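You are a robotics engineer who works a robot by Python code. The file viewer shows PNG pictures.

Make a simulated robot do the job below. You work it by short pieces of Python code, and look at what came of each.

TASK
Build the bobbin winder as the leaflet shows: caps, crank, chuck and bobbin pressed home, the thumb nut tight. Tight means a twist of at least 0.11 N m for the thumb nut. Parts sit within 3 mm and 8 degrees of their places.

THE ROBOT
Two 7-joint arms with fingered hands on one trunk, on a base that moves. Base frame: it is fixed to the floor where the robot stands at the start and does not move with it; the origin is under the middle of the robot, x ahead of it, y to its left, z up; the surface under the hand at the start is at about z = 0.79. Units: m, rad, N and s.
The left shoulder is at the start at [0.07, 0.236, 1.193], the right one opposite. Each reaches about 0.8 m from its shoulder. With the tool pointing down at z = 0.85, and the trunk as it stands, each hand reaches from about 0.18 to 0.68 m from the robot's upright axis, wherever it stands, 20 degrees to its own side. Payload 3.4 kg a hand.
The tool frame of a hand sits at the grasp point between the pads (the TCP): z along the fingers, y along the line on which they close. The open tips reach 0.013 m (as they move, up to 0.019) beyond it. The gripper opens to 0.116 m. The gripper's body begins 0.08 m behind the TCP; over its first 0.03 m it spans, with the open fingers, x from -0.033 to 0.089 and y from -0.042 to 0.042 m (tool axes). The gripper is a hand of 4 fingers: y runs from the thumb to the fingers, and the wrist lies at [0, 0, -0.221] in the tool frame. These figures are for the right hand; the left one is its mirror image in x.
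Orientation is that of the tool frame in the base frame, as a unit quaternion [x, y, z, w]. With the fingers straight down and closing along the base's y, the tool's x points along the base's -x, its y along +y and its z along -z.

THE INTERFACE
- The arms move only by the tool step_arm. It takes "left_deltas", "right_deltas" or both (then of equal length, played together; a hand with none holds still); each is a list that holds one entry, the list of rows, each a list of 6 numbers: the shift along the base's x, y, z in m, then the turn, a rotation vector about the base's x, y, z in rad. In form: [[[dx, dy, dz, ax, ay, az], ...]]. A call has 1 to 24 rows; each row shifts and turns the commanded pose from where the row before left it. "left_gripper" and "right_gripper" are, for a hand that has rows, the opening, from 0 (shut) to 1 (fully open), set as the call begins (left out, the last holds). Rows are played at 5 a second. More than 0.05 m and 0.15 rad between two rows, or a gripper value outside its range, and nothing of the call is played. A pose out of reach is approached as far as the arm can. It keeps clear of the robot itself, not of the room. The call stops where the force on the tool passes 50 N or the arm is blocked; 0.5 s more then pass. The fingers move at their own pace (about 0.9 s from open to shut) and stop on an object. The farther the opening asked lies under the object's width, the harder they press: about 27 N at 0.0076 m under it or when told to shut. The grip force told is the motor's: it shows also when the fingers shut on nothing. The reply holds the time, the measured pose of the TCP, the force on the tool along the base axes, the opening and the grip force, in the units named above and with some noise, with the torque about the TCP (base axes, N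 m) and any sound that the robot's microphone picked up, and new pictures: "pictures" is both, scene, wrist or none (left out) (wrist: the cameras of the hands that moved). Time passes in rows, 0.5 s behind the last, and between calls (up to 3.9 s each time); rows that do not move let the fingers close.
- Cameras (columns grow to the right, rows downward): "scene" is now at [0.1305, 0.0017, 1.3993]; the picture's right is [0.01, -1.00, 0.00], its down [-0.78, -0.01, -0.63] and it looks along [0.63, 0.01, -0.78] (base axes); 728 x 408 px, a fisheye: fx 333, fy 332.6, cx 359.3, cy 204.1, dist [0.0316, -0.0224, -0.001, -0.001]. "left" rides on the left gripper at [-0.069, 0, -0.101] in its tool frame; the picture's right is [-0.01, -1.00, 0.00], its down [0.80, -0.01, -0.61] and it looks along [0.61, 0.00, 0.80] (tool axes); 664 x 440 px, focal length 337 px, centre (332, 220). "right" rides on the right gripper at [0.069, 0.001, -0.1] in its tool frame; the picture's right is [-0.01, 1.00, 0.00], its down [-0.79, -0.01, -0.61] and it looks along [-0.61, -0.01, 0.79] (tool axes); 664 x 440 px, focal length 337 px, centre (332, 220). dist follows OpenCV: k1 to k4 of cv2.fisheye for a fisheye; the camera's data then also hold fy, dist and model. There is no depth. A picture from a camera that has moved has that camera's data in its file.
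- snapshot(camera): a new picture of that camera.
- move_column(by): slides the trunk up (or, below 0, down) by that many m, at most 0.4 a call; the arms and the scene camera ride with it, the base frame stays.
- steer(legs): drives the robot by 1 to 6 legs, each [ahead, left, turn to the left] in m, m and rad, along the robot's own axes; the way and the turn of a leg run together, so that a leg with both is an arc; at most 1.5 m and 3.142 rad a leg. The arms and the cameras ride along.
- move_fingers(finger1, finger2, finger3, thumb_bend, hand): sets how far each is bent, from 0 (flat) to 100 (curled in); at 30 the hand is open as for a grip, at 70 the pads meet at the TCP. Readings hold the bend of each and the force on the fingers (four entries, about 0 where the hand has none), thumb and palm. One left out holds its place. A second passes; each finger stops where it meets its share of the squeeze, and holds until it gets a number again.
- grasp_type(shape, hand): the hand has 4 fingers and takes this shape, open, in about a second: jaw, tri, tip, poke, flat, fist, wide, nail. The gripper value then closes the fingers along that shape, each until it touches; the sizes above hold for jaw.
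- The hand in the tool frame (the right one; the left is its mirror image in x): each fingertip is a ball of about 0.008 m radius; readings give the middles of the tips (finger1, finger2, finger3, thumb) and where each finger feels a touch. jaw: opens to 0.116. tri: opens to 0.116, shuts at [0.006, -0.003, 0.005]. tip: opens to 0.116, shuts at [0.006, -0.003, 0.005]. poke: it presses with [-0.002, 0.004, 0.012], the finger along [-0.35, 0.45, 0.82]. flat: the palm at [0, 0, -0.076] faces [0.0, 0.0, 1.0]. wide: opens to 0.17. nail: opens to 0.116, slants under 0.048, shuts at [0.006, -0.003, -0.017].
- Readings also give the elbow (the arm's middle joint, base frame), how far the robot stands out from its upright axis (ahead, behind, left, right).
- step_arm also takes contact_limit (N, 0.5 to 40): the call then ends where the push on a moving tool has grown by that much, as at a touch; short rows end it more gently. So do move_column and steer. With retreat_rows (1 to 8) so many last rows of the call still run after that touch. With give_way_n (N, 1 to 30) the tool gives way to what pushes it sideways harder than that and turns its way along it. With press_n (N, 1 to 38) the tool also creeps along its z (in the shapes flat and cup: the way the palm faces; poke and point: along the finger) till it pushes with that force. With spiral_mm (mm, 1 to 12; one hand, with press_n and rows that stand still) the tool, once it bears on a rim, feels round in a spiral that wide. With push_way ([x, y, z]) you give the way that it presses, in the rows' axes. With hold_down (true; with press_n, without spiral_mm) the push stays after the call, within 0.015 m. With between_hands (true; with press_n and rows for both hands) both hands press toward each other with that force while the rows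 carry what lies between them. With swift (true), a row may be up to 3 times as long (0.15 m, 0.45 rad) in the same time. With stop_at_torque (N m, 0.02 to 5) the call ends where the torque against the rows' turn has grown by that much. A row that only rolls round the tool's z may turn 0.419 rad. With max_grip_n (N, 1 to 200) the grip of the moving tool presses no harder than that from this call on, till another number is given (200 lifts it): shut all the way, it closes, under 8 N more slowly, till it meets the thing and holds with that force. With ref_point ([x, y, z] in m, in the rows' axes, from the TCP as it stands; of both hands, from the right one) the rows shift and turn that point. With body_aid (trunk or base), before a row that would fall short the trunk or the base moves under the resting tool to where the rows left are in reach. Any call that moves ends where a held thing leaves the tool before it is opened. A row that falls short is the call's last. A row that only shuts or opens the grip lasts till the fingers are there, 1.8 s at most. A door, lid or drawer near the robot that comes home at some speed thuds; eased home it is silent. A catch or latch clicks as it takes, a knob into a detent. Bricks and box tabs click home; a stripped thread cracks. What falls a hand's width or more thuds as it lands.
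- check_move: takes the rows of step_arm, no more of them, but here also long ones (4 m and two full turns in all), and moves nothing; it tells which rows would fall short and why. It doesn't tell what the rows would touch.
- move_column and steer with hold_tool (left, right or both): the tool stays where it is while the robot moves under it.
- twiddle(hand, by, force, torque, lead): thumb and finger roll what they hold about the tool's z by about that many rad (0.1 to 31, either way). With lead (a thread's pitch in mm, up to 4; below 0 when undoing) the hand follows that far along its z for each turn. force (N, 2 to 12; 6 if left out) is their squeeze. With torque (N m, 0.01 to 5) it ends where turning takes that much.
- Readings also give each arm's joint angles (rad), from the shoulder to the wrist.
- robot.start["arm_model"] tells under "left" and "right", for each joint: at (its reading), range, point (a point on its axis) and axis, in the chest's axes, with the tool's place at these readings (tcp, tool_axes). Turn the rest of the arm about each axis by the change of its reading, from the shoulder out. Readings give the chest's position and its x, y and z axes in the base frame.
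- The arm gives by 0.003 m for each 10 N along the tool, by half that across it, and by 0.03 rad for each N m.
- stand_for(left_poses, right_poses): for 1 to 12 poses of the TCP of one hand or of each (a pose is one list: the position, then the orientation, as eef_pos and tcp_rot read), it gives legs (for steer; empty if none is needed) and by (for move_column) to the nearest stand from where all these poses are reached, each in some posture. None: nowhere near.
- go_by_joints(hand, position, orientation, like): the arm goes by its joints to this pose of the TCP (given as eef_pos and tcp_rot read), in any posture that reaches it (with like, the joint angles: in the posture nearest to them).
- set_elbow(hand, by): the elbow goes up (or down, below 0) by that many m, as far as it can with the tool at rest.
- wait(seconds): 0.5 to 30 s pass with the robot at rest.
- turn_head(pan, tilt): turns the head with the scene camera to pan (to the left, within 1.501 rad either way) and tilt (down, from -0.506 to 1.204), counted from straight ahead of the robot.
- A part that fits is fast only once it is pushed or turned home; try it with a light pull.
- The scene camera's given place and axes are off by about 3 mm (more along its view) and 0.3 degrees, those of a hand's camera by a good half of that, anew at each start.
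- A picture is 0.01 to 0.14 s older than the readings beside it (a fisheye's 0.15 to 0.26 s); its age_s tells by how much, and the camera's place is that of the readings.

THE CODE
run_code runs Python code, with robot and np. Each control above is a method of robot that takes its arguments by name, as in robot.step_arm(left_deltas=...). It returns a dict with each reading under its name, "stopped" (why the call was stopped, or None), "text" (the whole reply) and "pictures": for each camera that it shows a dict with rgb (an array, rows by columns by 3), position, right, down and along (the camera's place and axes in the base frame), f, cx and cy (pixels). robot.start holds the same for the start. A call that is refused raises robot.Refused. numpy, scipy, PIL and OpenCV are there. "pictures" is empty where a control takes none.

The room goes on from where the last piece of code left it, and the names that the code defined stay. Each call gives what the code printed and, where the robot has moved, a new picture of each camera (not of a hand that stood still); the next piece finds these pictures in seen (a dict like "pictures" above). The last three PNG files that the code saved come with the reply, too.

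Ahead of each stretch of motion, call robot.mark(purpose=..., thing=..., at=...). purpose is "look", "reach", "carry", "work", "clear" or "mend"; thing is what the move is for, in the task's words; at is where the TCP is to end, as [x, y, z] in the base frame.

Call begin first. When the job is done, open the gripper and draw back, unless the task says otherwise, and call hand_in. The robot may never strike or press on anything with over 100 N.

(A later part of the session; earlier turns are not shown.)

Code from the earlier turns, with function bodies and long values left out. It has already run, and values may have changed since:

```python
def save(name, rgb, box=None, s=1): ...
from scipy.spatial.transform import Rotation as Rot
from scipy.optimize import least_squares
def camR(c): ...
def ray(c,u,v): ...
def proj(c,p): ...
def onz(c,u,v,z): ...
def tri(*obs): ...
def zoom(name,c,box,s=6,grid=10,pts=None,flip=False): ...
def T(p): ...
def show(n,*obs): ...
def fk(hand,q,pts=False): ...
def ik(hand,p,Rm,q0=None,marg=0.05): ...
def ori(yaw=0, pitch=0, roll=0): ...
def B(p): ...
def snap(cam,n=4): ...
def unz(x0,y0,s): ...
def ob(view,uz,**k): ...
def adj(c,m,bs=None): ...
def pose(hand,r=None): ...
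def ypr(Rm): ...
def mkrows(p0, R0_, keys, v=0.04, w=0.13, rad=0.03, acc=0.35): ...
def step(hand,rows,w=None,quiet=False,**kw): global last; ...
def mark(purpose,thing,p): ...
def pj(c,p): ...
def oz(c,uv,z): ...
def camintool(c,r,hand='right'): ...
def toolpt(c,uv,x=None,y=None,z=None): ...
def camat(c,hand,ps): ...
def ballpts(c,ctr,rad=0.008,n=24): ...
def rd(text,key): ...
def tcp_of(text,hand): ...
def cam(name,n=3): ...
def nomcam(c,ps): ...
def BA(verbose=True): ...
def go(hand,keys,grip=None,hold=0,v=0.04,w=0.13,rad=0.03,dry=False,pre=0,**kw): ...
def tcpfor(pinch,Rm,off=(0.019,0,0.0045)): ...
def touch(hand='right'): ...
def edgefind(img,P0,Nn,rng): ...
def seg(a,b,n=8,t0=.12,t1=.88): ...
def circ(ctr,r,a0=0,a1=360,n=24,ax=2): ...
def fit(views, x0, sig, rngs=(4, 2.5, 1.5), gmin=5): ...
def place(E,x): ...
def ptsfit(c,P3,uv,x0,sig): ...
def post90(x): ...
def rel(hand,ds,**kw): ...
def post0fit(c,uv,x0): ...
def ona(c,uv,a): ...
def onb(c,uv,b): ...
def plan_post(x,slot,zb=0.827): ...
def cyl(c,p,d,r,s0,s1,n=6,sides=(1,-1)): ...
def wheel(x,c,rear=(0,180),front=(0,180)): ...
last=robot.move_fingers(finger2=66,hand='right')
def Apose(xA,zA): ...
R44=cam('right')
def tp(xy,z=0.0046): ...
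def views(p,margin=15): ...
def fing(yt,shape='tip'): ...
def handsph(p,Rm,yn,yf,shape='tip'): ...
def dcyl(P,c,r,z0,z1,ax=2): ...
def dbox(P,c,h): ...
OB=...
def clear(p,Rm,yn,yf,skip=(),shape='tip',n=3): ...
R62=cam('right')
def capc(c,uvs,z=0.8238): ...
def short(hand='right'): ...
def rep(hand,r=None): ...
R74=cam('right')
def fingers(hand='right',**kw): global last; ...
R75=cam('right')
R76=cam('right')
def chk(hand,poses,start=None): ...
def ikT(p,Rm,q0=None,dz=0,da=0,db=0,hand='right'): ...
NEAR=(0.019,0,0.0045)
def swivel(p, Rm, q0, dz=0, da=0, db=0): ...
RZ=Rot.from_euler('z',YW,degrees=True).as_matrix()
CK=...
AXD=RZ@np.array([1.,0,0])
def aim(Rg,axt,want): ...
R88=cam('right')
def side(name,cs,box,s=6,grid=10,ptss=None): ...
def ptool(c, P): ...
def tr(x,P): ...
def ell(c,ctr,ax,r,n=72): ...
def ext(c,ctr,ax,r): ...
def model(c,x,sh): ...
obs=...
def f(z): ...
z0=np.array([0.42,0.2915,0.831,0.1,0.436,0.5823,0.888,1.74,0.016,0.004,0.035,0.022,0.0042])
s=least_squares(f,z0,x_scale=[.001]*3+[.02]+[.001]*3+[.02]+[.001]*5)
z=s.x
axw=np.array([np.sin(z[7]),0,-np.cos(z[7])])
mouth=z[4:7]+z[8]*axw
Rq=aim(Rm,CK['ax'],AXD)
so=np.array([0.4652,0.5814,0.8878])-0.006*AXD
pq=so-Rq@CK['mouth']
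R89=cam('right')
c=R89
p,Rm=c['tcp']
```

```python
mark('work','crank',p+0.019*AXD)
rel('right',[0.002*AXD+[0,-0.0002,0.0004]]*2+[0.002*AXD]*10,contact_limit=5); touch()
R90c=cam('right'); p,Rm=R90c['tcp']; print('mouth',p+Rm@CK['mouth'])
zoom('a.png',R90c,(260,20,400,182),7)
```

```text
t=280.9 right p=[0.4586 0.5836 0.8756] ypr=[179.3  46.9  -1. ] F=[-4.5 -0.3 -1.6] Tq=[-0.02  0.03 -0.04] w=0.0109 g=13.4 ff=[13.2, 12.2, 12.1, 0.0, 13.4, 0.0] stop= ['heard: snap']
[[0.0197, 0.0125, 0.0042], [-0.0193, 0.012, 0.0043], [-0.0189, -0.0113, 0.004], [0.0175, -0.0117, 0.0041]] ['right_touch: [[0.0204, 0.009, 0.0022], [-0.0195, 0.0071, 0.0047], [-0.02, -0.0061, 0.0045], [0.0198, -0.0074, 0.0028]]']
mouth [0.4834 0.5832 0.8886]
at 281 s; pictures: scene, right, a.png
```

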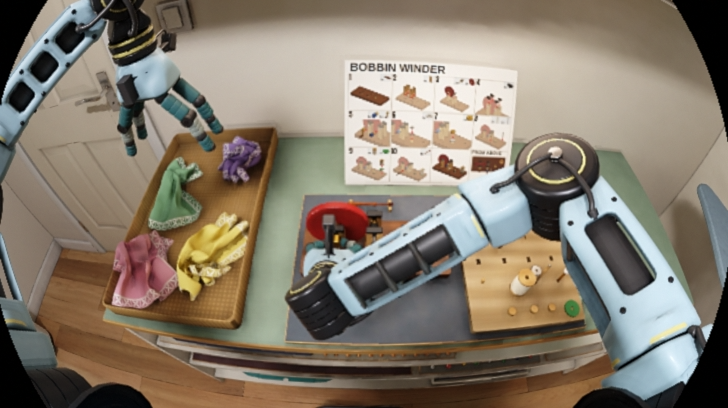

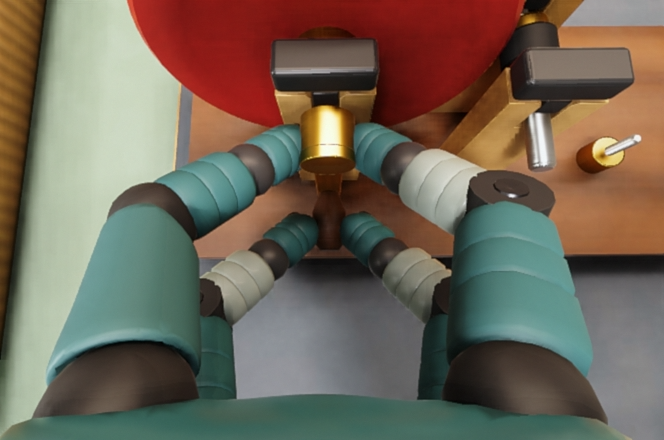

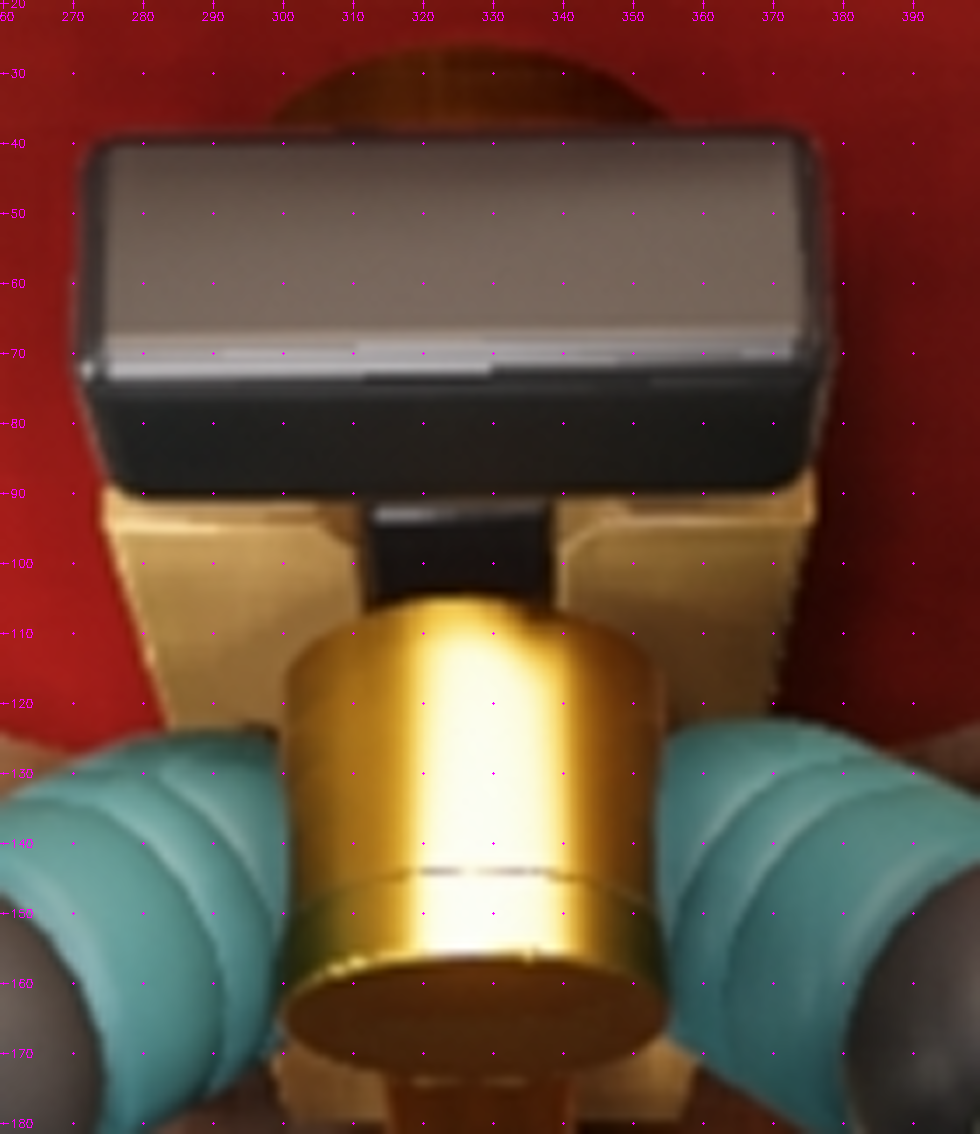

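```python
c=R90c
for uv in [(274.3,94),(376,93.3)]: print('post',oz(c,uv,0.899))
zoom('a.png',c,(480,0,664,280),4,10); zoom('b.png',R89,(480,0,664,280),4,10)
def vedge(c,u,v0,v1):
    g=c['rgb'][v0:v1,u-2:u+3].astype(float).mean(1).sum(1); d=np.abs(np.diff(g)); i=d.argmax(); i0=max(i-1,0); w=d[i0:i+2]; return v0+0.5+(w*np.arange(i0,i0+len(w))).sum()/w.sum()
for cc,us,v0,v1 in ((R89,(262,395,600,650),195,225),(R90c,(300,358,600,650),245,266)):
    print([oz(cc,(u,vedge(cc,u,v0,v1)),0.821).round(4).tolist() for u in us])
```

```text
post [0.4862 0.5988 0.899 ]
post [0.4859 0.5682 0.899 ]
[[0.443, 0.6164, 0.821], [0.4421, 0.548, 0.821], [0.4408, 0.4425, 0.821], [0.4404, 0.4167, 0.821]]
[[0.4412, 0.5985, 0.821], [0.441, 0.5691, 0.821], [0.4407, 0.4463, 0.821], [0.4404, 0.4209, 0.821]]
at 281 s; pictures: a.png, b.png
```

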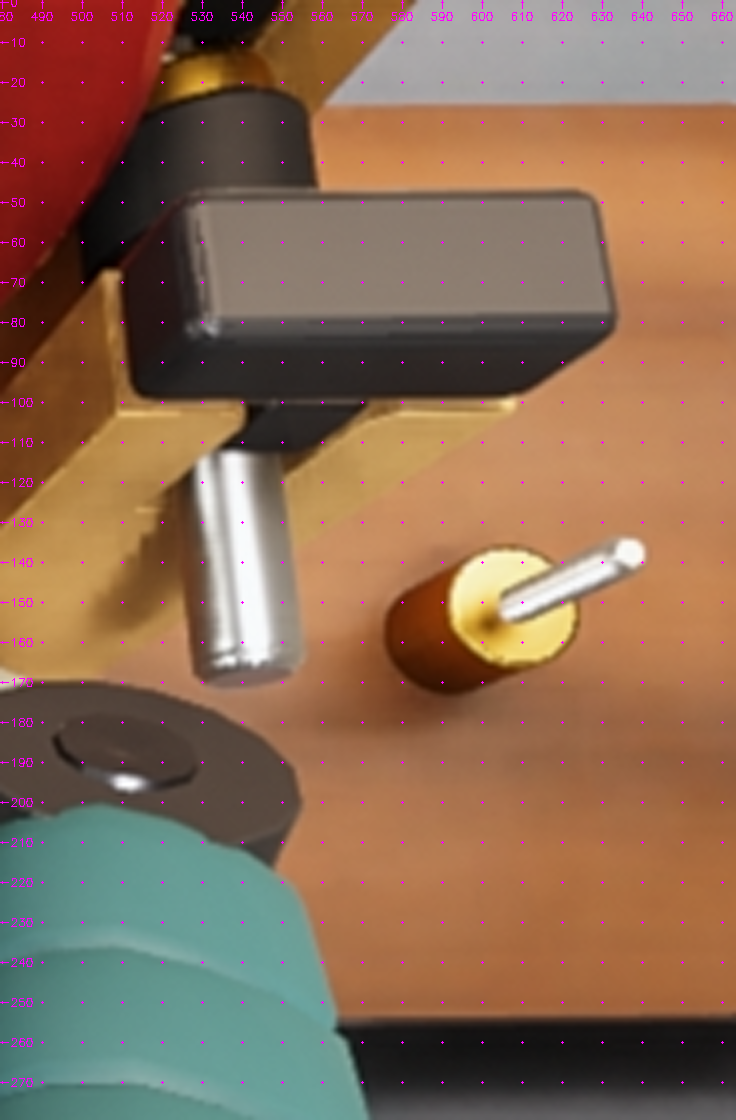

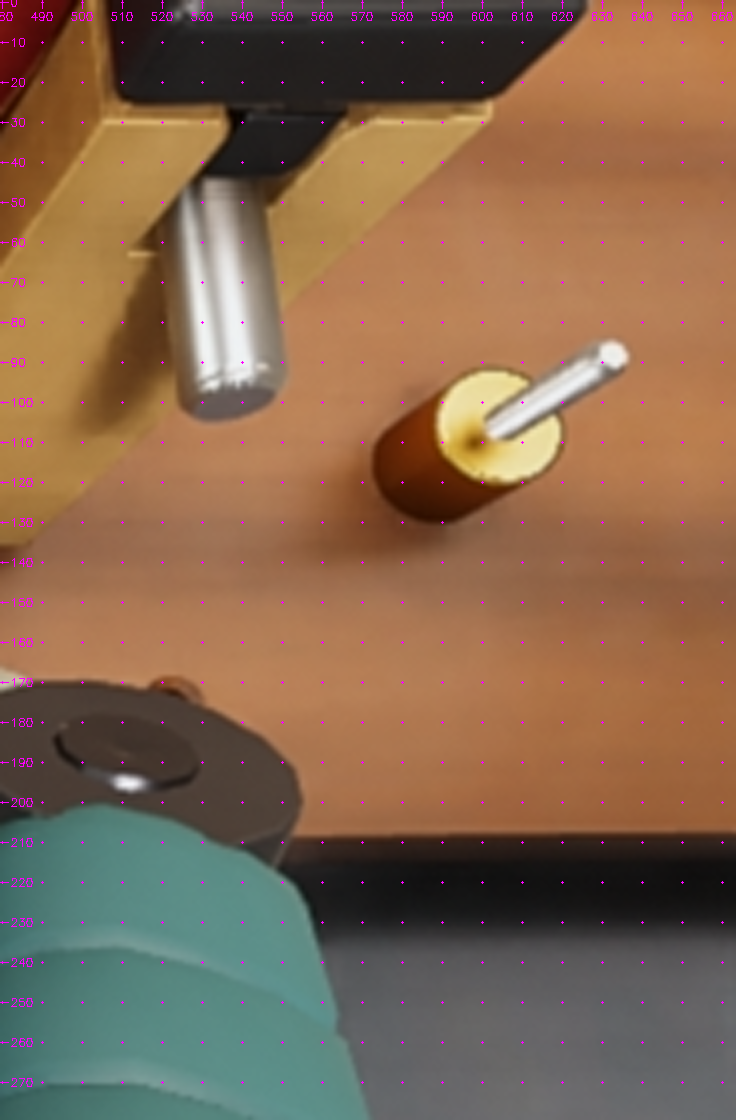

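```python
rel('right',[-0.0015*AXD+[0,-0.0005,-0.0002]]*4+[-0.001*AXD]*2+[[0,0,0]]*3); touch(); print(T(last['right_mean force']))
R91=cam('right'); c=R91; p,Rm=c['tcp']; print('mouth',p+Rm@CK['mouth'])
zoom('a.png',R91,(260,0,400,182),6)
```

```text
t=282.9 right p=[0.4504 0.5789 0.8741] ypr=[179.3  46.9  -1. ] F=[ 0.3  0.5 -0.9] Tq=[0.   0.04 0.01] w=0.0114 g=12.8 ff=[13.4, 11.5, 11.6, 0.1, 14.1, 0.0] stop= []
[[0.0197, 0.0125, 0.0042], [-0.0193, 0.012, 0.0043], [-0.0189, -0.0113, 0.004], [0.019, -0.0124, 0.0036]] ['right_touch: [[0.0204, 0.0095, 0.0018], [-0.0188, 0.0068, 0.0049], [-0.0194, -0.0058, 0.0052], [0.0205, -0.008, 0.0035]]']
[ 0.273   0.3549 -1.16  ]
mouth [0.4751 0.5785 0.8871]
at 283 s; pictures: scene, right, a.png
```

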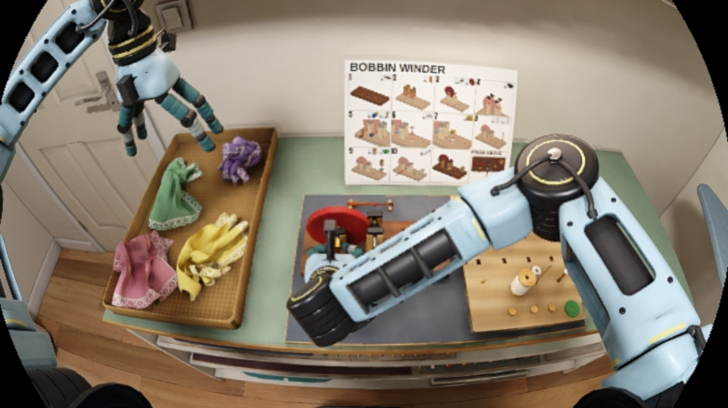

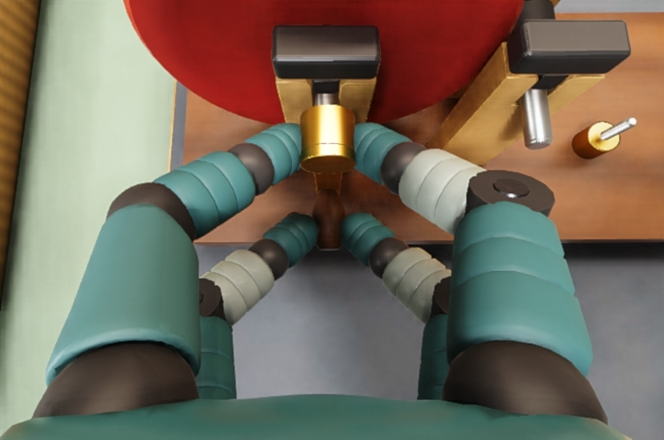

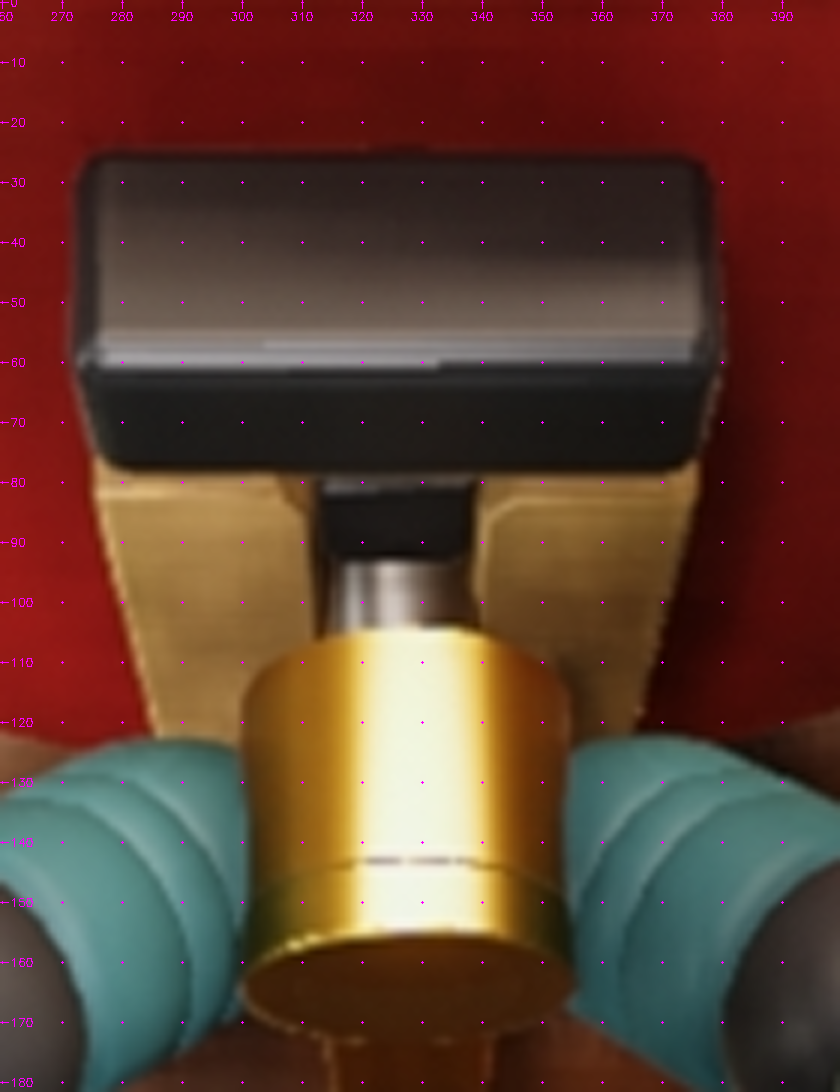

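```python
c=R91
for uv in [(275.3,81.7),(376.3,82.3)]: print('post',oz(c,uv,0.899))
print([oz(c,(u,vedge(c,u,232,252)),0.821).round(4).tolist() for u in (215,300,358,600,650)])
# chuck geometry from stored views
for v in views((0.5075,0.2342,0.84)): print(v,end=' ')
p_,e=tri((R74,336.2,269),(R75,342,335.5),(R76,341.3,313.3),(R62,632,219.5),(R44,566,190)); print(T(p_),e)
zoom('a.png',R62,(560,150,664,250),9,10); zoom('b.png',R75,(305,255,380,360),9,10)
```

```text
post [0.481  0.5936 0.899 ]
post [0.4803 0.5636 0.899 ]
[[0.4422, 0.6366, 0.821], [0.4458, 0.5936, 0.821], [0.4435, 0.5642, 0.821], [0.44, 0.4417, 0.821], [0.4397, 0.4163, 0.821]]
('R14', [551, 80], 0.211, [0.614, 0.185, 1.014]) ('R15', [563, 76], 0.205, [0.615, 0.188, 1.008]) ('R22', [495, 138], 0.149, [0.451, 0.171, 0.963]) ('R23', [532, 190], 0.121, [0.451, 0.174, 0.928]) ('R24', [532, 190], 0.121, [0.451, 0.174, 0.928]) ('R25', [524, 178], 0.126, [0.451, 0.174, 0.935]) ('R26', [486, 134], 0.154, [0.451, 0.173, 0.969]) ('R27', [375, 252], 0.164, [0.526, 0.117, 0.953]) ('R28', [380, 300], 0.146, [0.526, 0.117, 0.925]) ('R29', [379, 305], 0.145, [0.526, 0.117, 0.924]) ('R30', [379, 300], 0.144, [0.525, 0.119, 0.925]) ('R31', [377, 282], 0.15, [0.525, 0.119, 0.934]) ('R32', [378, 282], 0.15, [0.525, 0.119, 0.934]) ('R33', [376, 306], 0.145, [0.528, 0.119, 0.927]) ('R34', [375, 308], 0.144, [0.527, 0.12, 0.926]) ('R35', [372, 292], 0.15, [0.527, 0.119, 0.935]) ('R36', [375, 307], 0.146, [0.528, 0.116, 0.924]) ('R37', [376, 306], 0.146, [0.527, 0.117, 0.925]) ('R38', [373, 300], 0.148, [0.527, 0.116, 0.928]) ('R39', [508, 168], 0.137, [0.449, 0.171, 0.947]) ('R40', [534, 193], 0.124, [0.453, 0.171, 0.931]) ('R41', [534, 194], 0.124, [0.452, 0.171, 0.931]) ('R42', [524, 184], 0.128, [0.452, 0.171, 0.937]) ('R43',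 [530, 190], 0.124, [0.452, 0.172, 0.932]) ('R44', [551, 180], 0.136, [0.452, 0.161, 0.94]) ('R45', [550, 191], 0.127, [0.452, 0.167, 0.932]) ('R46', [556, 189], 0.128, [0.453, 0.164, 0.932]) ('R47', [563, 176], 0.136, [0.453, 0.158, 0.939]) ('R48', [602, 189], 0.139, [0.452, 0.149, 0.934]) ('R49', [619, 181], 0.134, [0.449, 0.152, 0.928]) ('R50', [617, 182], 0.133, [0.449, 0.153, 0.928]) ('R51', [598, 160], 0.143, [0.449, 0.151, 0.941]) ('R55', [468, 232], 0.285, [0.609, 0.063, 1.044]) ('R56a', [484, 267], 0.258, [0.608, 0.064, 1.005]) ('R56', [484, 267], 0.258, [0.609, 0.064, 1.005]) ('Rr', [484, 267], 0.258, [0.609, 0.064, 1.005]) ('R62', [618, 207], 0.19, [0.421, 0.113, 0.959]) ('R70', [479, 207], 0.163, [0.42, 0.171, 0.962]) ('R71', [505, 256], 0.138, [0.421, 0.173, 0.929]) ('R74', [336, 258], 0.179, [0.384, 0.235, 0.969]) ('R75', [342, 322], 0.155, [0.382, 0.233, 0.93]) ('R76', [339, 298], 0.163, [0.382, 0.234, 0.944]) ('R79', [221, 271], 0.183, [0.384, 0.293, 0.961]) ('R80', [208, 317], 0.166, [0.383, 0.292, 0.933]) ('R81', [204, 324], 0.167, [0.381, 0.294, 0.931]) [0.5074 0.2345 0.8479] [[0.4, -0.2], [0.7, 1.9], [-1.0, -1.1], [-0.1, -1.9], [-0.2, 1.9]]
at 283 s; pictures: a.png, b.png
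```

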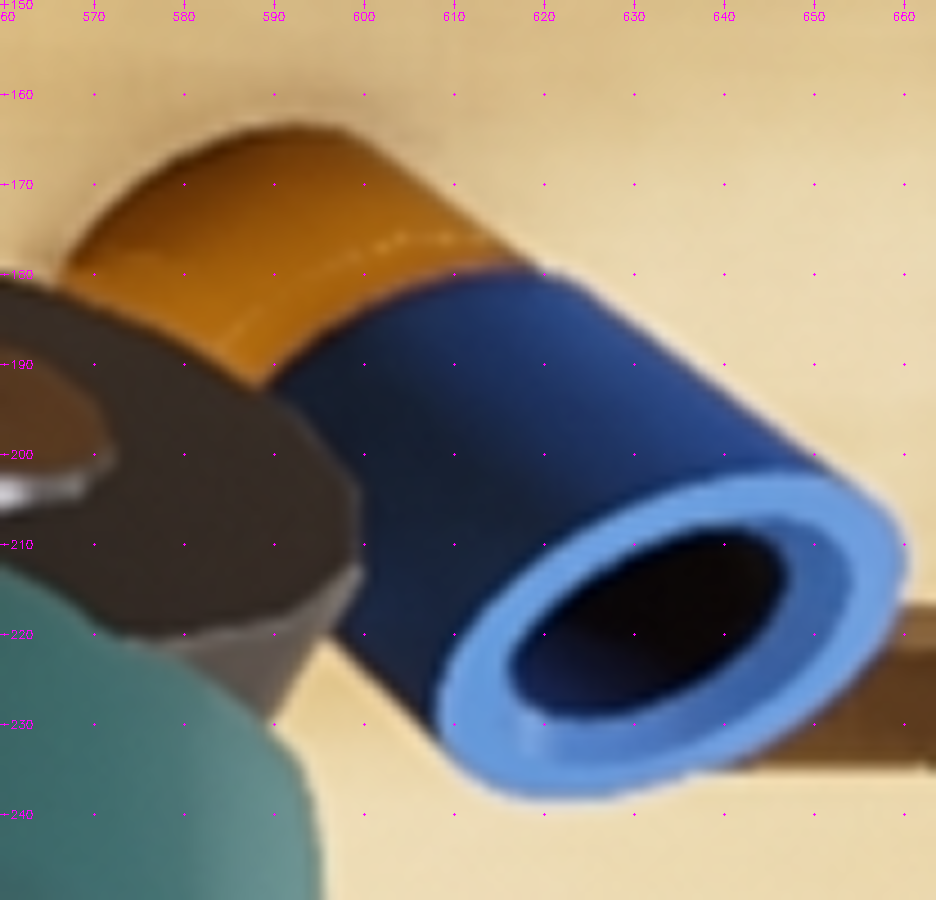

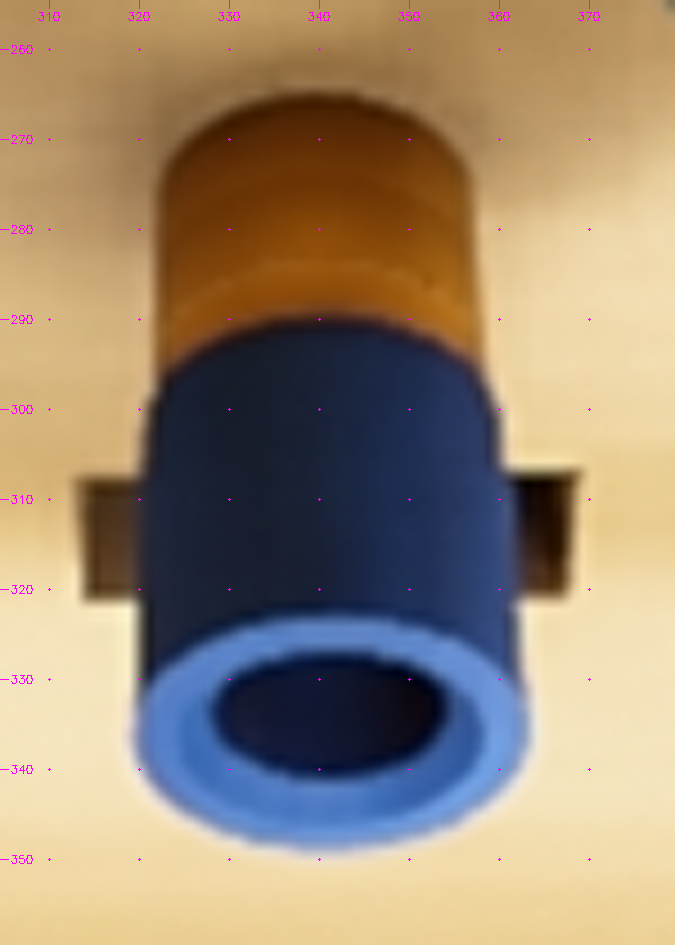

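```python
for k in ('hub','knob','arm'): OB.pop(k)
OB['hub']=(dcyl,((0.581,0.888),0.009,0.46,0.477,0)); OB['knob']=(dcyl,((0.581,0.853),0.007,0.436,0.461,0)); OB['arm']=(dbox,((0.463,0.581,0.868),(0.002,0.005,0.02)))
OB['peg1']=(dcyl,((0.4215,0.2913),0.004,0.81,0.828))
p,Rm=pose('right')
Rp=RZ@ori(180,-33); CH=np.array([0.5075,0.2344,0.837])
pp=tcpfor(CH,Rp,NEAR); hov=pp+[0,0,0.03]
mark('clear','crank',p+[-0.035,0,0.02])
step('right',np.zeros((2,6)),0.029)
R92=cam('right')
p,Rm=pose('right')
keys=[(p+[-0.036,0,0.018],None,0.02),((0.415,0.50,0.925),ori(179.3,30)),((0.47,0.30,0.935),ori(179.3,-20)),(hov+[0,0.002,0.025],Rp),(hov,Rp,0.02)]
def pathclear(rows,yn,yf,skip=(),shape='tip'):
    P0,R0x=pose('right'); worst=[]
    for i,r in enumerate(rows):
        for k in range(3):
            P0=P0+T(r[:3])/3; R0x=Rot.from_rotvec(T(r[3:])/3).as_matrix()@R0x; worst.append(clear(P0,R0x,yn,yf,skip=skip,n=1,shape=shape)[0]+(i,))
    seen_=set(); out=[]
    for w_ in sorted(worst):
        if w_[1] not in seen_: out.append(w_); seen_.add(w_[1])
    print(out[:5])
rows=go('right',keys,dry=True); pathclear(rows,0.022,0.022)
mark('reach','chuck',pp)
go('right',keys,hold=1)
R93=cam('right'); S=cam('scene')
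zoom('a.png',S,(300,190,400,275),12,0); zoom('b.png',R93,(270,0,390,180),6,10)
```

```text
t=284.1 right p=[0.4503 0.5789 0.8736] ypr=[179.3  47.1  -1. ] F=[0.6 0.3 0. ] Tq=[-0.01 -0.02  0.04] w=0.0302 g=0.0 ff=[0.0, 0.1, 0.0, 0.1, 0.1, 0.1] stop= []
16 every row is in reach
right fingertips at the last pose, as now bent (base frame): [[0.55, -0.003, 0.868], [0.52, 0.01, 0.888], [0.539, 0.052, 0.888], [0.568, 0.039, 0.868]]
[(3.1, 'hub', 'near-', 0), (15.2, 'chuck', 'near+', 15), (35.7, 's4', 'near-', 6), (36.0, 'saxle', 'near+', 4), (86.7, 'stud', 'near-', 9)]
t=288.4 right p=[0.4939 0.2336 0.8824] ypr=[179.  -32.9   0.6] F=[ 0.2  0.4 -0.3] Tq=[ 0.    0.   -0.01] w=0.0302 g=0.1 ff=[0.0, 0.0, 0.0, 0.0, 0.0, 0.0] stop= []
at 288 s; pictures: scene, right, a.png, b.png
```

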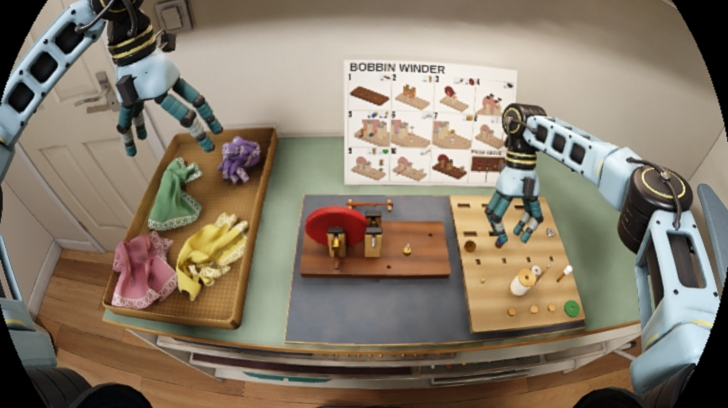

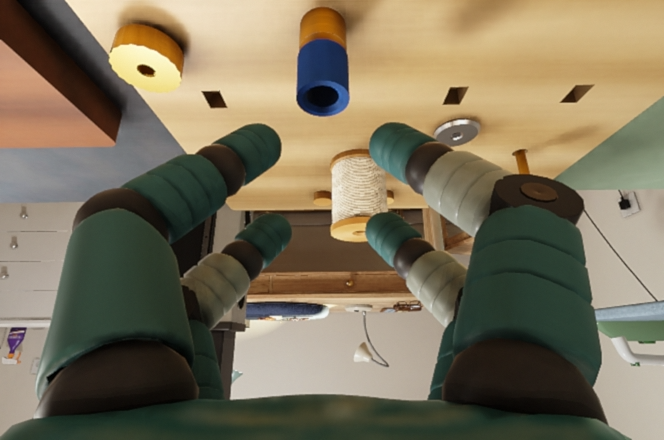

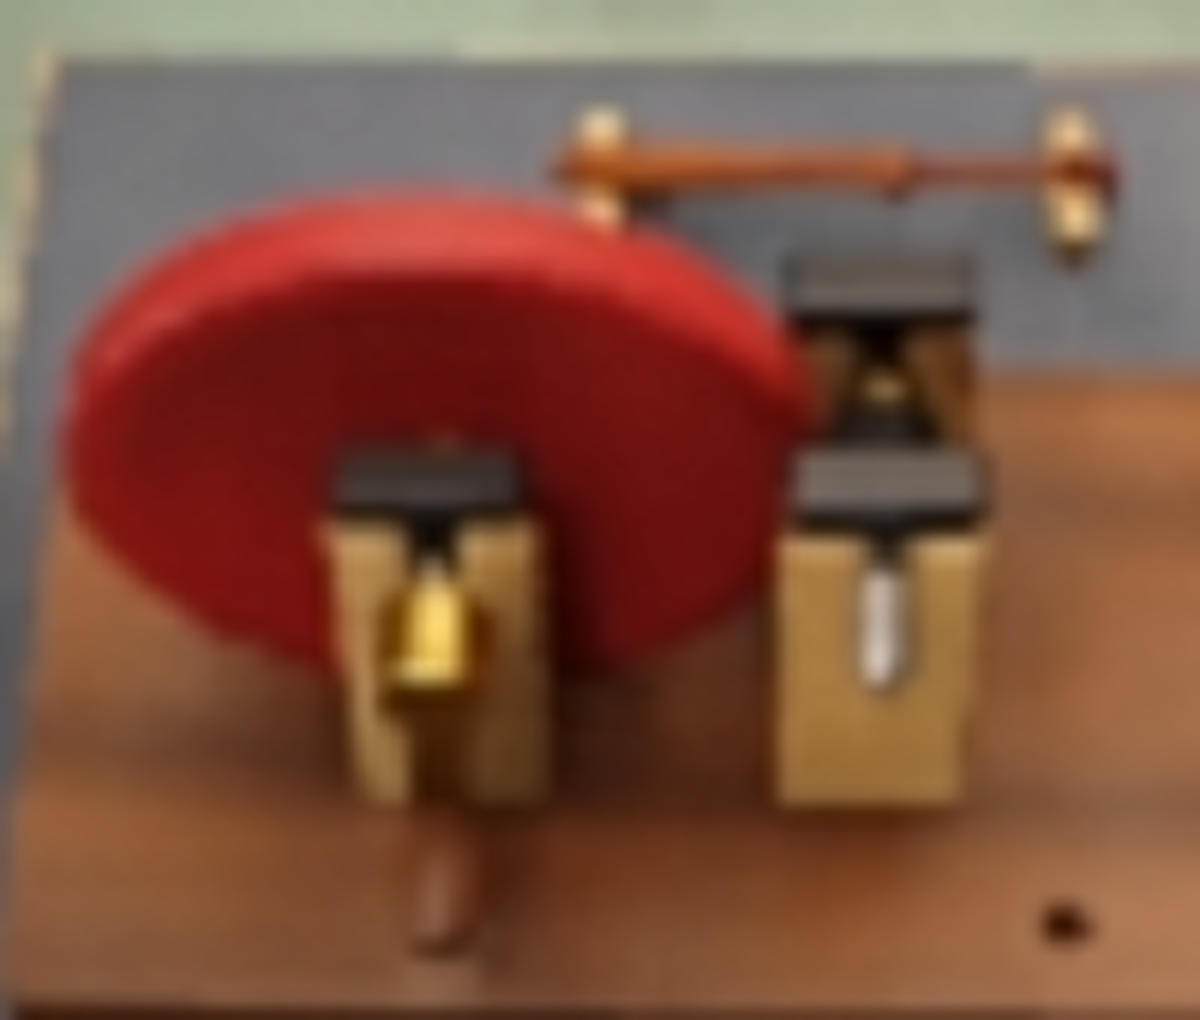

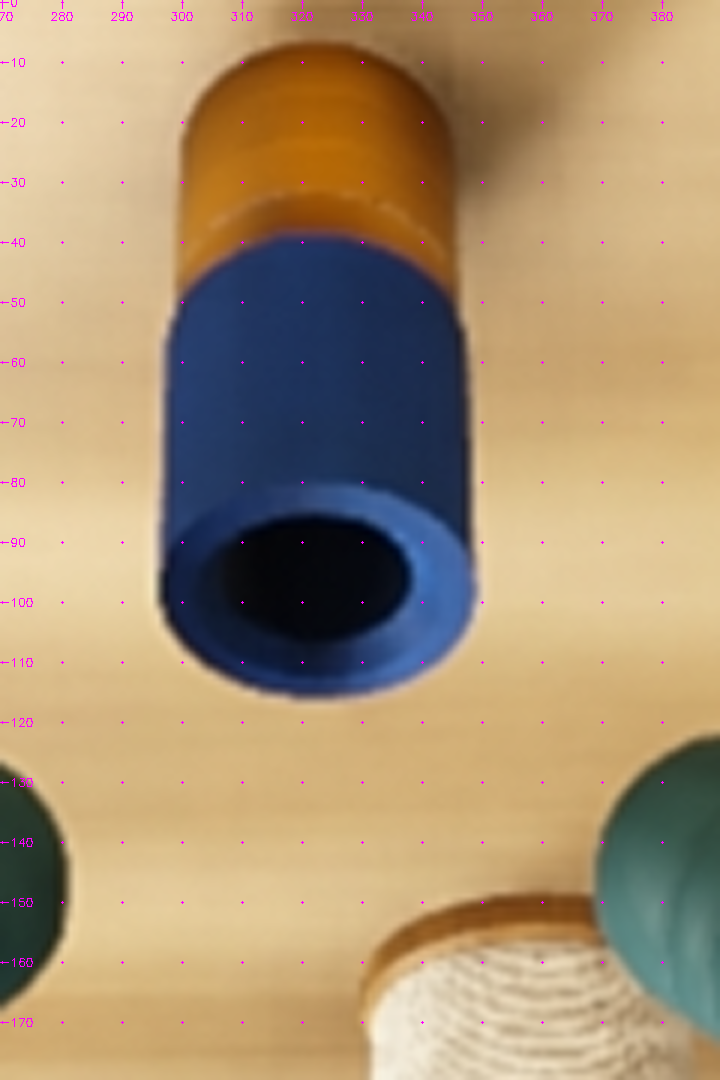

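```python
DN=np.array([0,0,-1.])
def f(z):
    r=[]
    for c,o,w in ((R93,(296,349.3,80,116,6.5,38.3),1),(R75,(319.3,363.4,322.7,349.2,264.7,289.4),0.4)):
        top=z[:3]; t=ext(c,top,DN,z[3]); b=ext(c,np.r_[top[:2],0.815],DN,z[4]); m=ext(c,top+z[5]*DN,DN,z[3])
        d=np.array([t[0]-o[0],t[1]-o[1],t[2]-o[2],t[3]-o[3],b[2]-o[4],m[2]-o[5]])
        if w<1: d[:2]-=0.8*d[:2].mean(); d[2:]-=0.8*d[2:].mean()
        r+=list(d*(1 if w==1 else 0.8))
    return np.array(r)
s=least_squares(f,[0.5075,0.2344,0.848,0.009,0.0085,0.018],x_scale=0.001); print(s.x.round(4),s.fun.round(1)); CHS=s.x.copy()
p,Rm=R93['tcp']; tgt=tcpfor((CHS[0],CHS[1],0.8365),Rm,NEAR); d=tgt-p; print(d)
rel('right',[[d[0]/3,d[1]/3,d[2]*f] for f in (0.25,0.3,0.25)]+[[0,0,d[2]*0.13],[0,0,d[2]*0.07]])
R94=cam('right'); c=R94
zoom('b.png',c,(260,50,400,210),6,10,pts=list(ell(c,CHS[:3],DN,CHS[3],12))+list(ell(c,np.r_[CHS[:2],0.815],DN,CHS[4],12)))
print(pose('right')[0]+pose('right')[1]@NEAR)
```

```text
[0.5062 0.2347 0.8487 0.0094 0.0088 0.0178] [ 0.2 -0.1 -0.2 -0.4  0.2  0.2 -0.   0.7  0.6  0.3 -0.4 -0.3]
[-0.0012  0.0013 -0.0318]
t=289.8 right p=[0.4924 0.2354 0.8503] ypr=[179.  -32.9   0.6] F=[-0.6 -0.3  0.3] Tq=[-0.    0.01 -0.03] w=0.0302 g=0.0 ff=[0.1, 0.1, 0.0, 0.0, 0.0, 0.1] stop= []
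[0.5059 0.2352 0.8362]
at 290 s; pictures: scene, right, b.png
```

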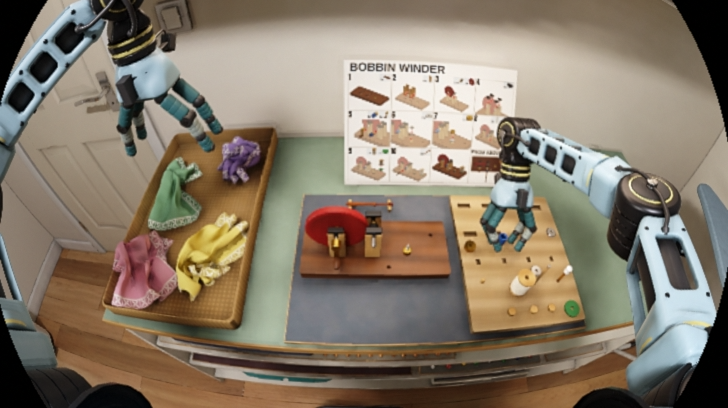

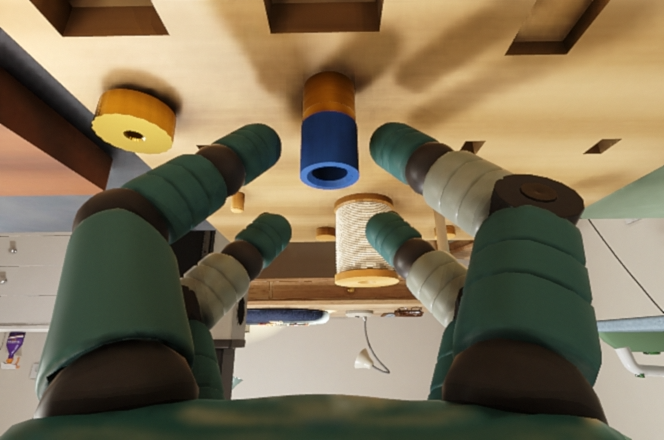

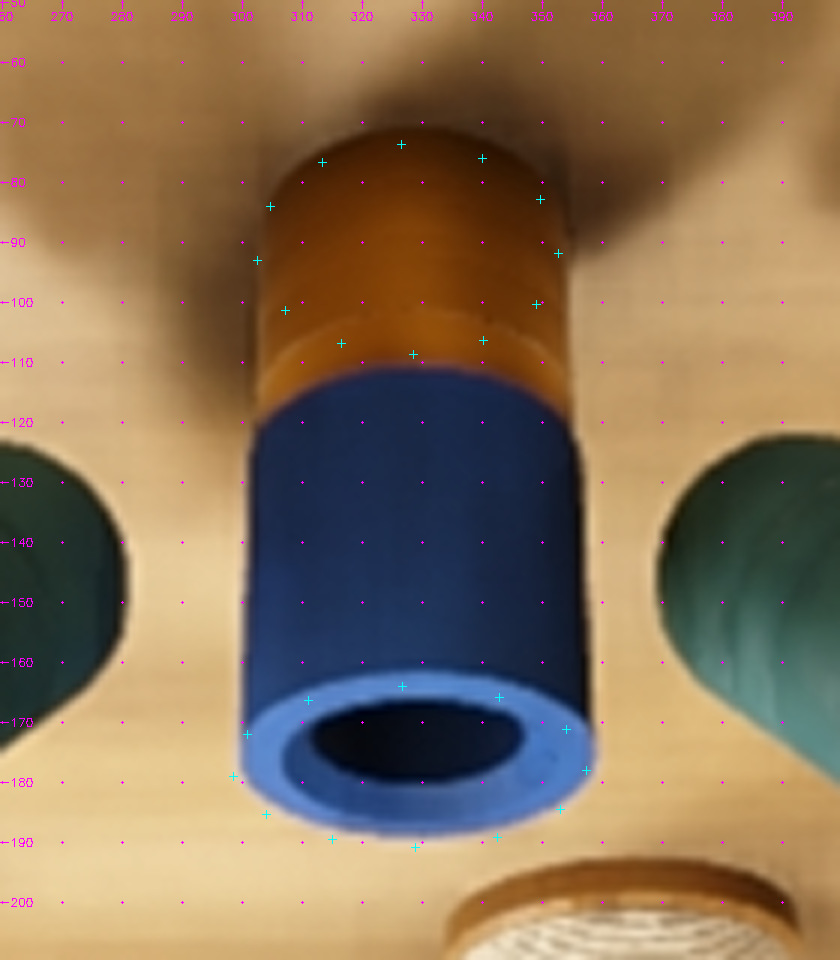

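```python
LCH=CHS[2]-0.815
def fitch(c,o,x0):
    def f(x):
        ax=np.array([np.sin(x[3]),0,-np.cos(x[3])]); top=x[:3]
        t=ext(c,top,ax,CHS[3]); b=ext(c,top+LCH*ax,ax,CHS[4]); m=ext(c,top+CHS[5]*ax,ax,CHS[3])
        return np.array([t[0]-o[0],t[1]-o[1],t[2]-o[2],t[3]-o[3],b[2]-o[4],m[2]-o[5]])
    s=least_squares(f,x0,x_scale=[.001]*3+[.02]); x=s.x; ax=np.array([np.sin(x[3]),0,-np.cos(x[3])])
    print('top',x[:3].round(4),'pitch',np.degrees(x[3]).round(1),'mouth',(x[:3]+LCH*ax).round(4),s.fun.round(1)); return x[:3],ax
top,ax=fitch(R94,(299.6,358.8,161.3,189.3,70.7,110.5),[*CHS[:3],0])
p,Rm=R94['tcp']; pin_=p+Rm@NEAR; off=top+ax*((pin_-top)@ax)-pin_; print('axis - pinch',off)
if abs(off[0])<0.0015:
    step('right',np.zeros((7,6)),0.0,max_grip_n=18); touch()
    R95=cam('right'); zoom('b.png',R95,(260,50,400,210),6,10)
```

```text
top [0.5072 0.2342 0.8485] pitch -0.2 mouth [0.5071 0.2342 0.8148] [-0.2  0.2  0.2 -0.2  0.2 -0.2]
axis - pinch [ 0.0013 -0.001  -0.    ]
t=291.9 right p=[0.4924 0.2355 0.8503] ypr=[179.  -32.9   0.6] F=[-0.4  0.4  0.3] Tq=[0.01 0.01 0.  ] w=0.0089 g=18.2 ff=[17.4, 0.0, 0.1, 0.0, 17.4, 0.1] stop= []
[[0.0192, 0.0154, 0.0038], [-0.0185, 0.0051, 0.0041], [-0.0189, -0.0047, 0.0038], [0.0187, -0.0121, 0.0025]] ['right_touch: [[0.0187, 0.0103, 0.0042], -, -, [0.0193, -0.0081, 0.0026]]']
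at 292 s; pictures: scene, right, b.png
```

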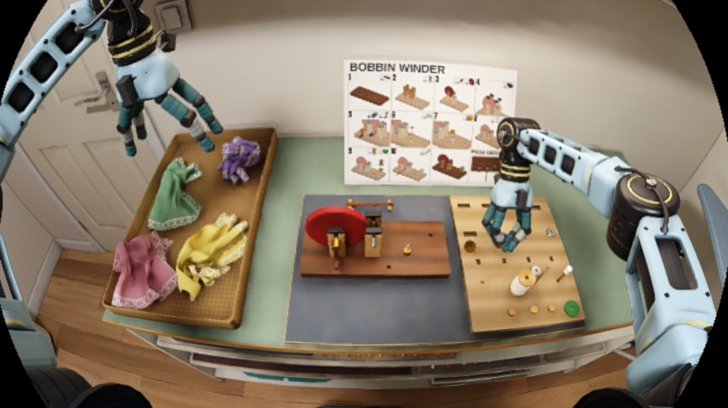

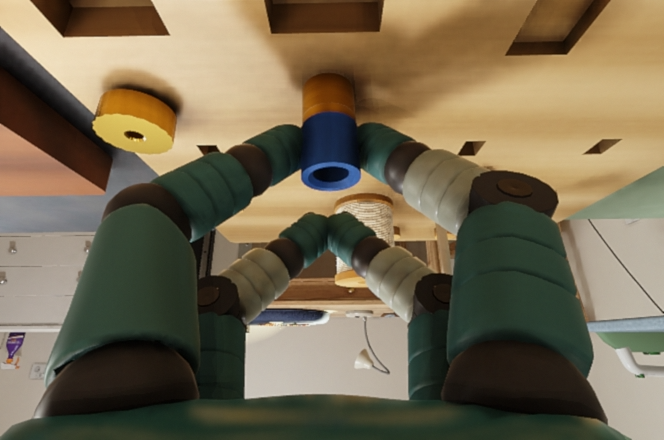

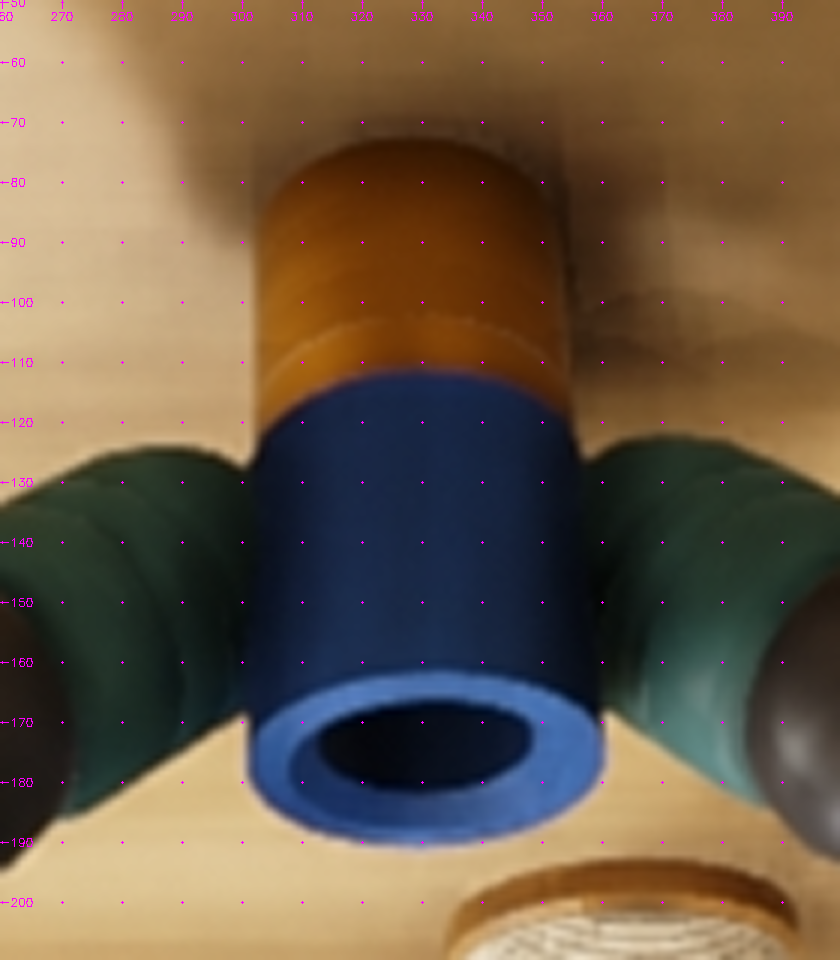

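```python
p,Rm=R94['tcp']; CK2={'mouth':Rm.T@(top+LCH*ax-p),'ax':Rm.T@ax}
Rq=aim(RZ@ori(180,57),CK2['ax'],AXD); print(ypr(Rq))
SE=np.array([0.4645,0.5111,0.8878])
pq=SE-0.010*AXD-Rq@CK2['mouth']; print(pq)
p,Rm=pose('right'); OB.pop('chuck'); OB['peg2']=(dcyl,((0.507,0.2343),0.004,0.81,0.828))
keys=[(p+[0,0,0.022],None,0.008),((0.485,0.255,0.905),ori(179.3,-27)),((0.42,0.40,0.925),ori(179.3,18)),((0.405,0.495,0.895),ori(179.3,51)),(pq-0.012*AXD+[0,0,0.002],Rq,0.02),(pq,Rq,0.012)]
rows=go('right',keys,dry=True,w=0.12); pathclear(rows,0.014,0.005)
mark('carry','chuck',pq+0.022*AXD)
go('right',keys,hold=2,w=0.12); touch()
R96=cam('right'); zoom('b.png',R96,(270,0,390,200),6,10)
```

```text
[178.8158  57.2588  -0.9962]
[0.4191 0.5126 0.8729]
19 every row is in reach
right fingertips at the last pose, as now bent (base frame): [[0.593, 0.289, 0.887], [0.578, 0.307, 0.855], [0.582, 0.316, 0.855], [0.603, 0.314, 0.887]]
[(6.3, 'peg2', 'near+', 0), (25.6, 'saxle', 'near+', 18), (54.1, 's4', 'near-', 13), (60.0, 'nut', 'near-', 5), (86.0, 'board', 'near-', 8)]
t=296.6 right p=[0.4185 0.5129 0.8735] ypr=[178.3  57.   -1.4] F=[-0.5  0.2 -0.8] Tq=[-0.02  0.    0.  ] w=0.0088 g=18.1 ff=[17.0, 0.0, 0.0, 0.1, 17.0, 0.1] stop= []
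[[0.0176, 0.0145, 0.0043], [-0.0185, 0.0051, 0.0041], [-0.0189, -0.0047, 0.0038], [0.0185, -0.0134, 0.004]] ['right_touch: [[0.0187, 0.01, 0.0041], -, -, [0.0194, -0.0086, 0.0041]]']
at 297 s; pictures: scene, right, b.png
```

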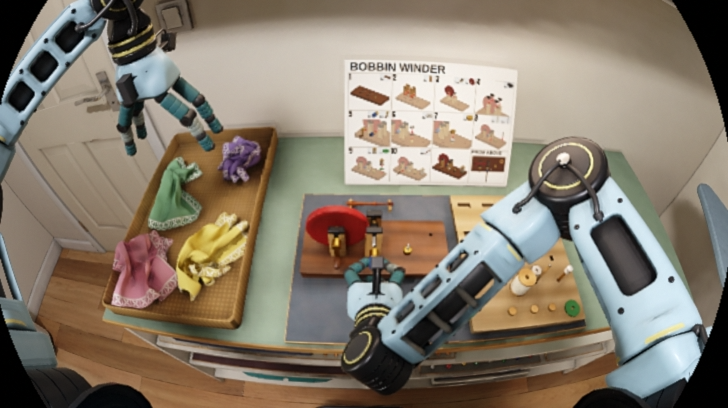

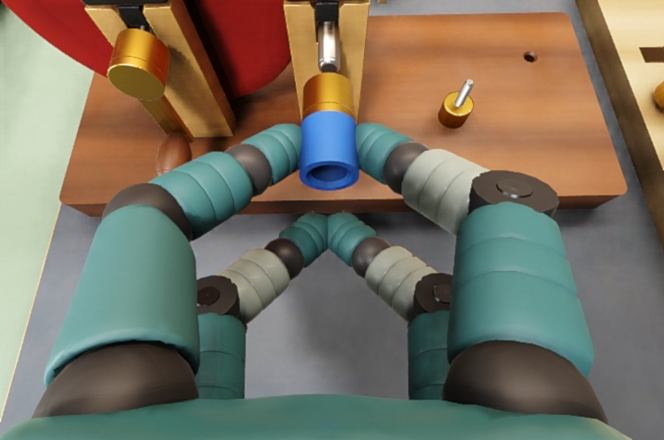

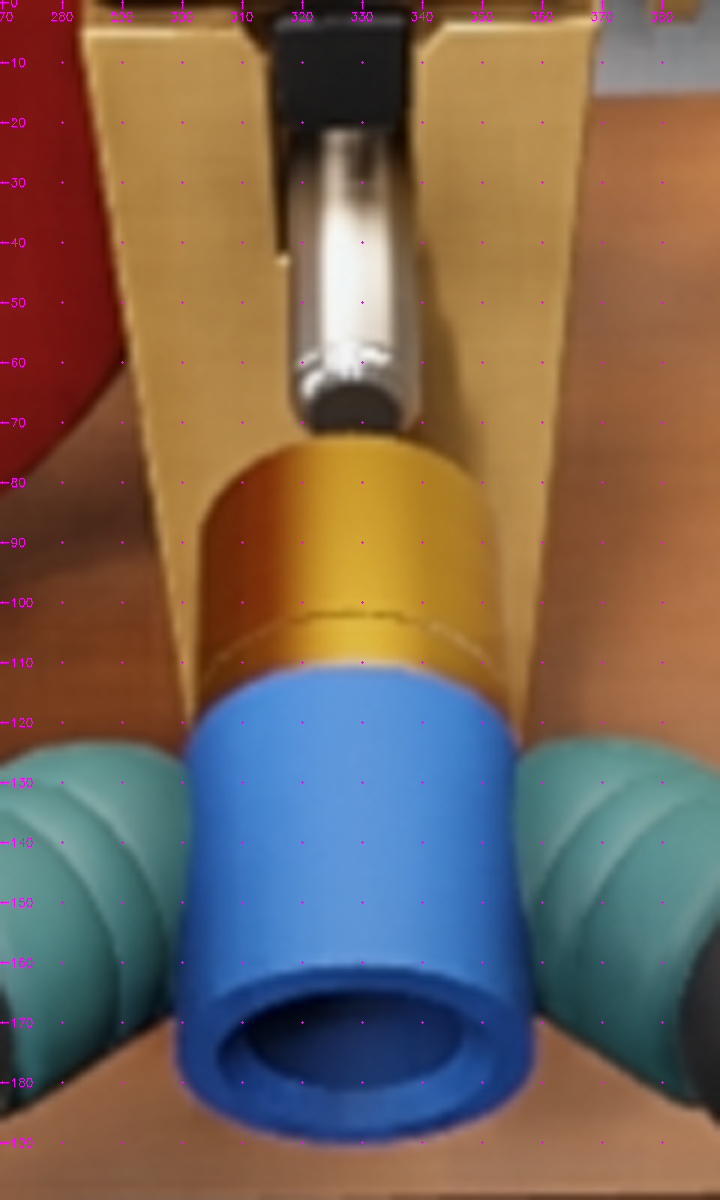

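```python
c=R96
top,ax=fitch(c,(298.8,358.7,160.5,190.3,72,110.2),[0.42,0.5125,0.888,1.57])
print('mouth u',ext(c,top+LCH*ax,ax,CHS[4]))
print('axle',ona(c,(328.8,68.8),0.4645),oz(c,(328.8,68.8),0.8878))
for uv in [(283.3,5),(369,3.5)]: print('post',oz(c,uv,0.899),ona(c,uv,0.4813))
print('mouth lateral',ona(c,(327.8,90),top[0]+LCH))
```

```text
top [0.4198 0.5121 0.8893] pitch 87.9 mouth [0.4534 0.5121 0.888 ] [-0.2  0.2  0.  -0.1  0.   0.1]
mouth u (np.float64(301.487284855181), np.float64(352.10056569042854), np.float64(72.03312082003353), np.float64(108.79457848743593))
axle [0.4645 0.5112 0.887 ] [0.4637 0.5112 0.8878]
post [0.4814 0.5264 0.899 ] [0.4813 0.5263 0.8991]
post [0.4811 0.4967 0.899 ] [0.4813 0.4966 0.8988]
mouth lateral [0.4534 0.5117 0.8888]
at 297 s; pictures: none, as the robot has not moved
```

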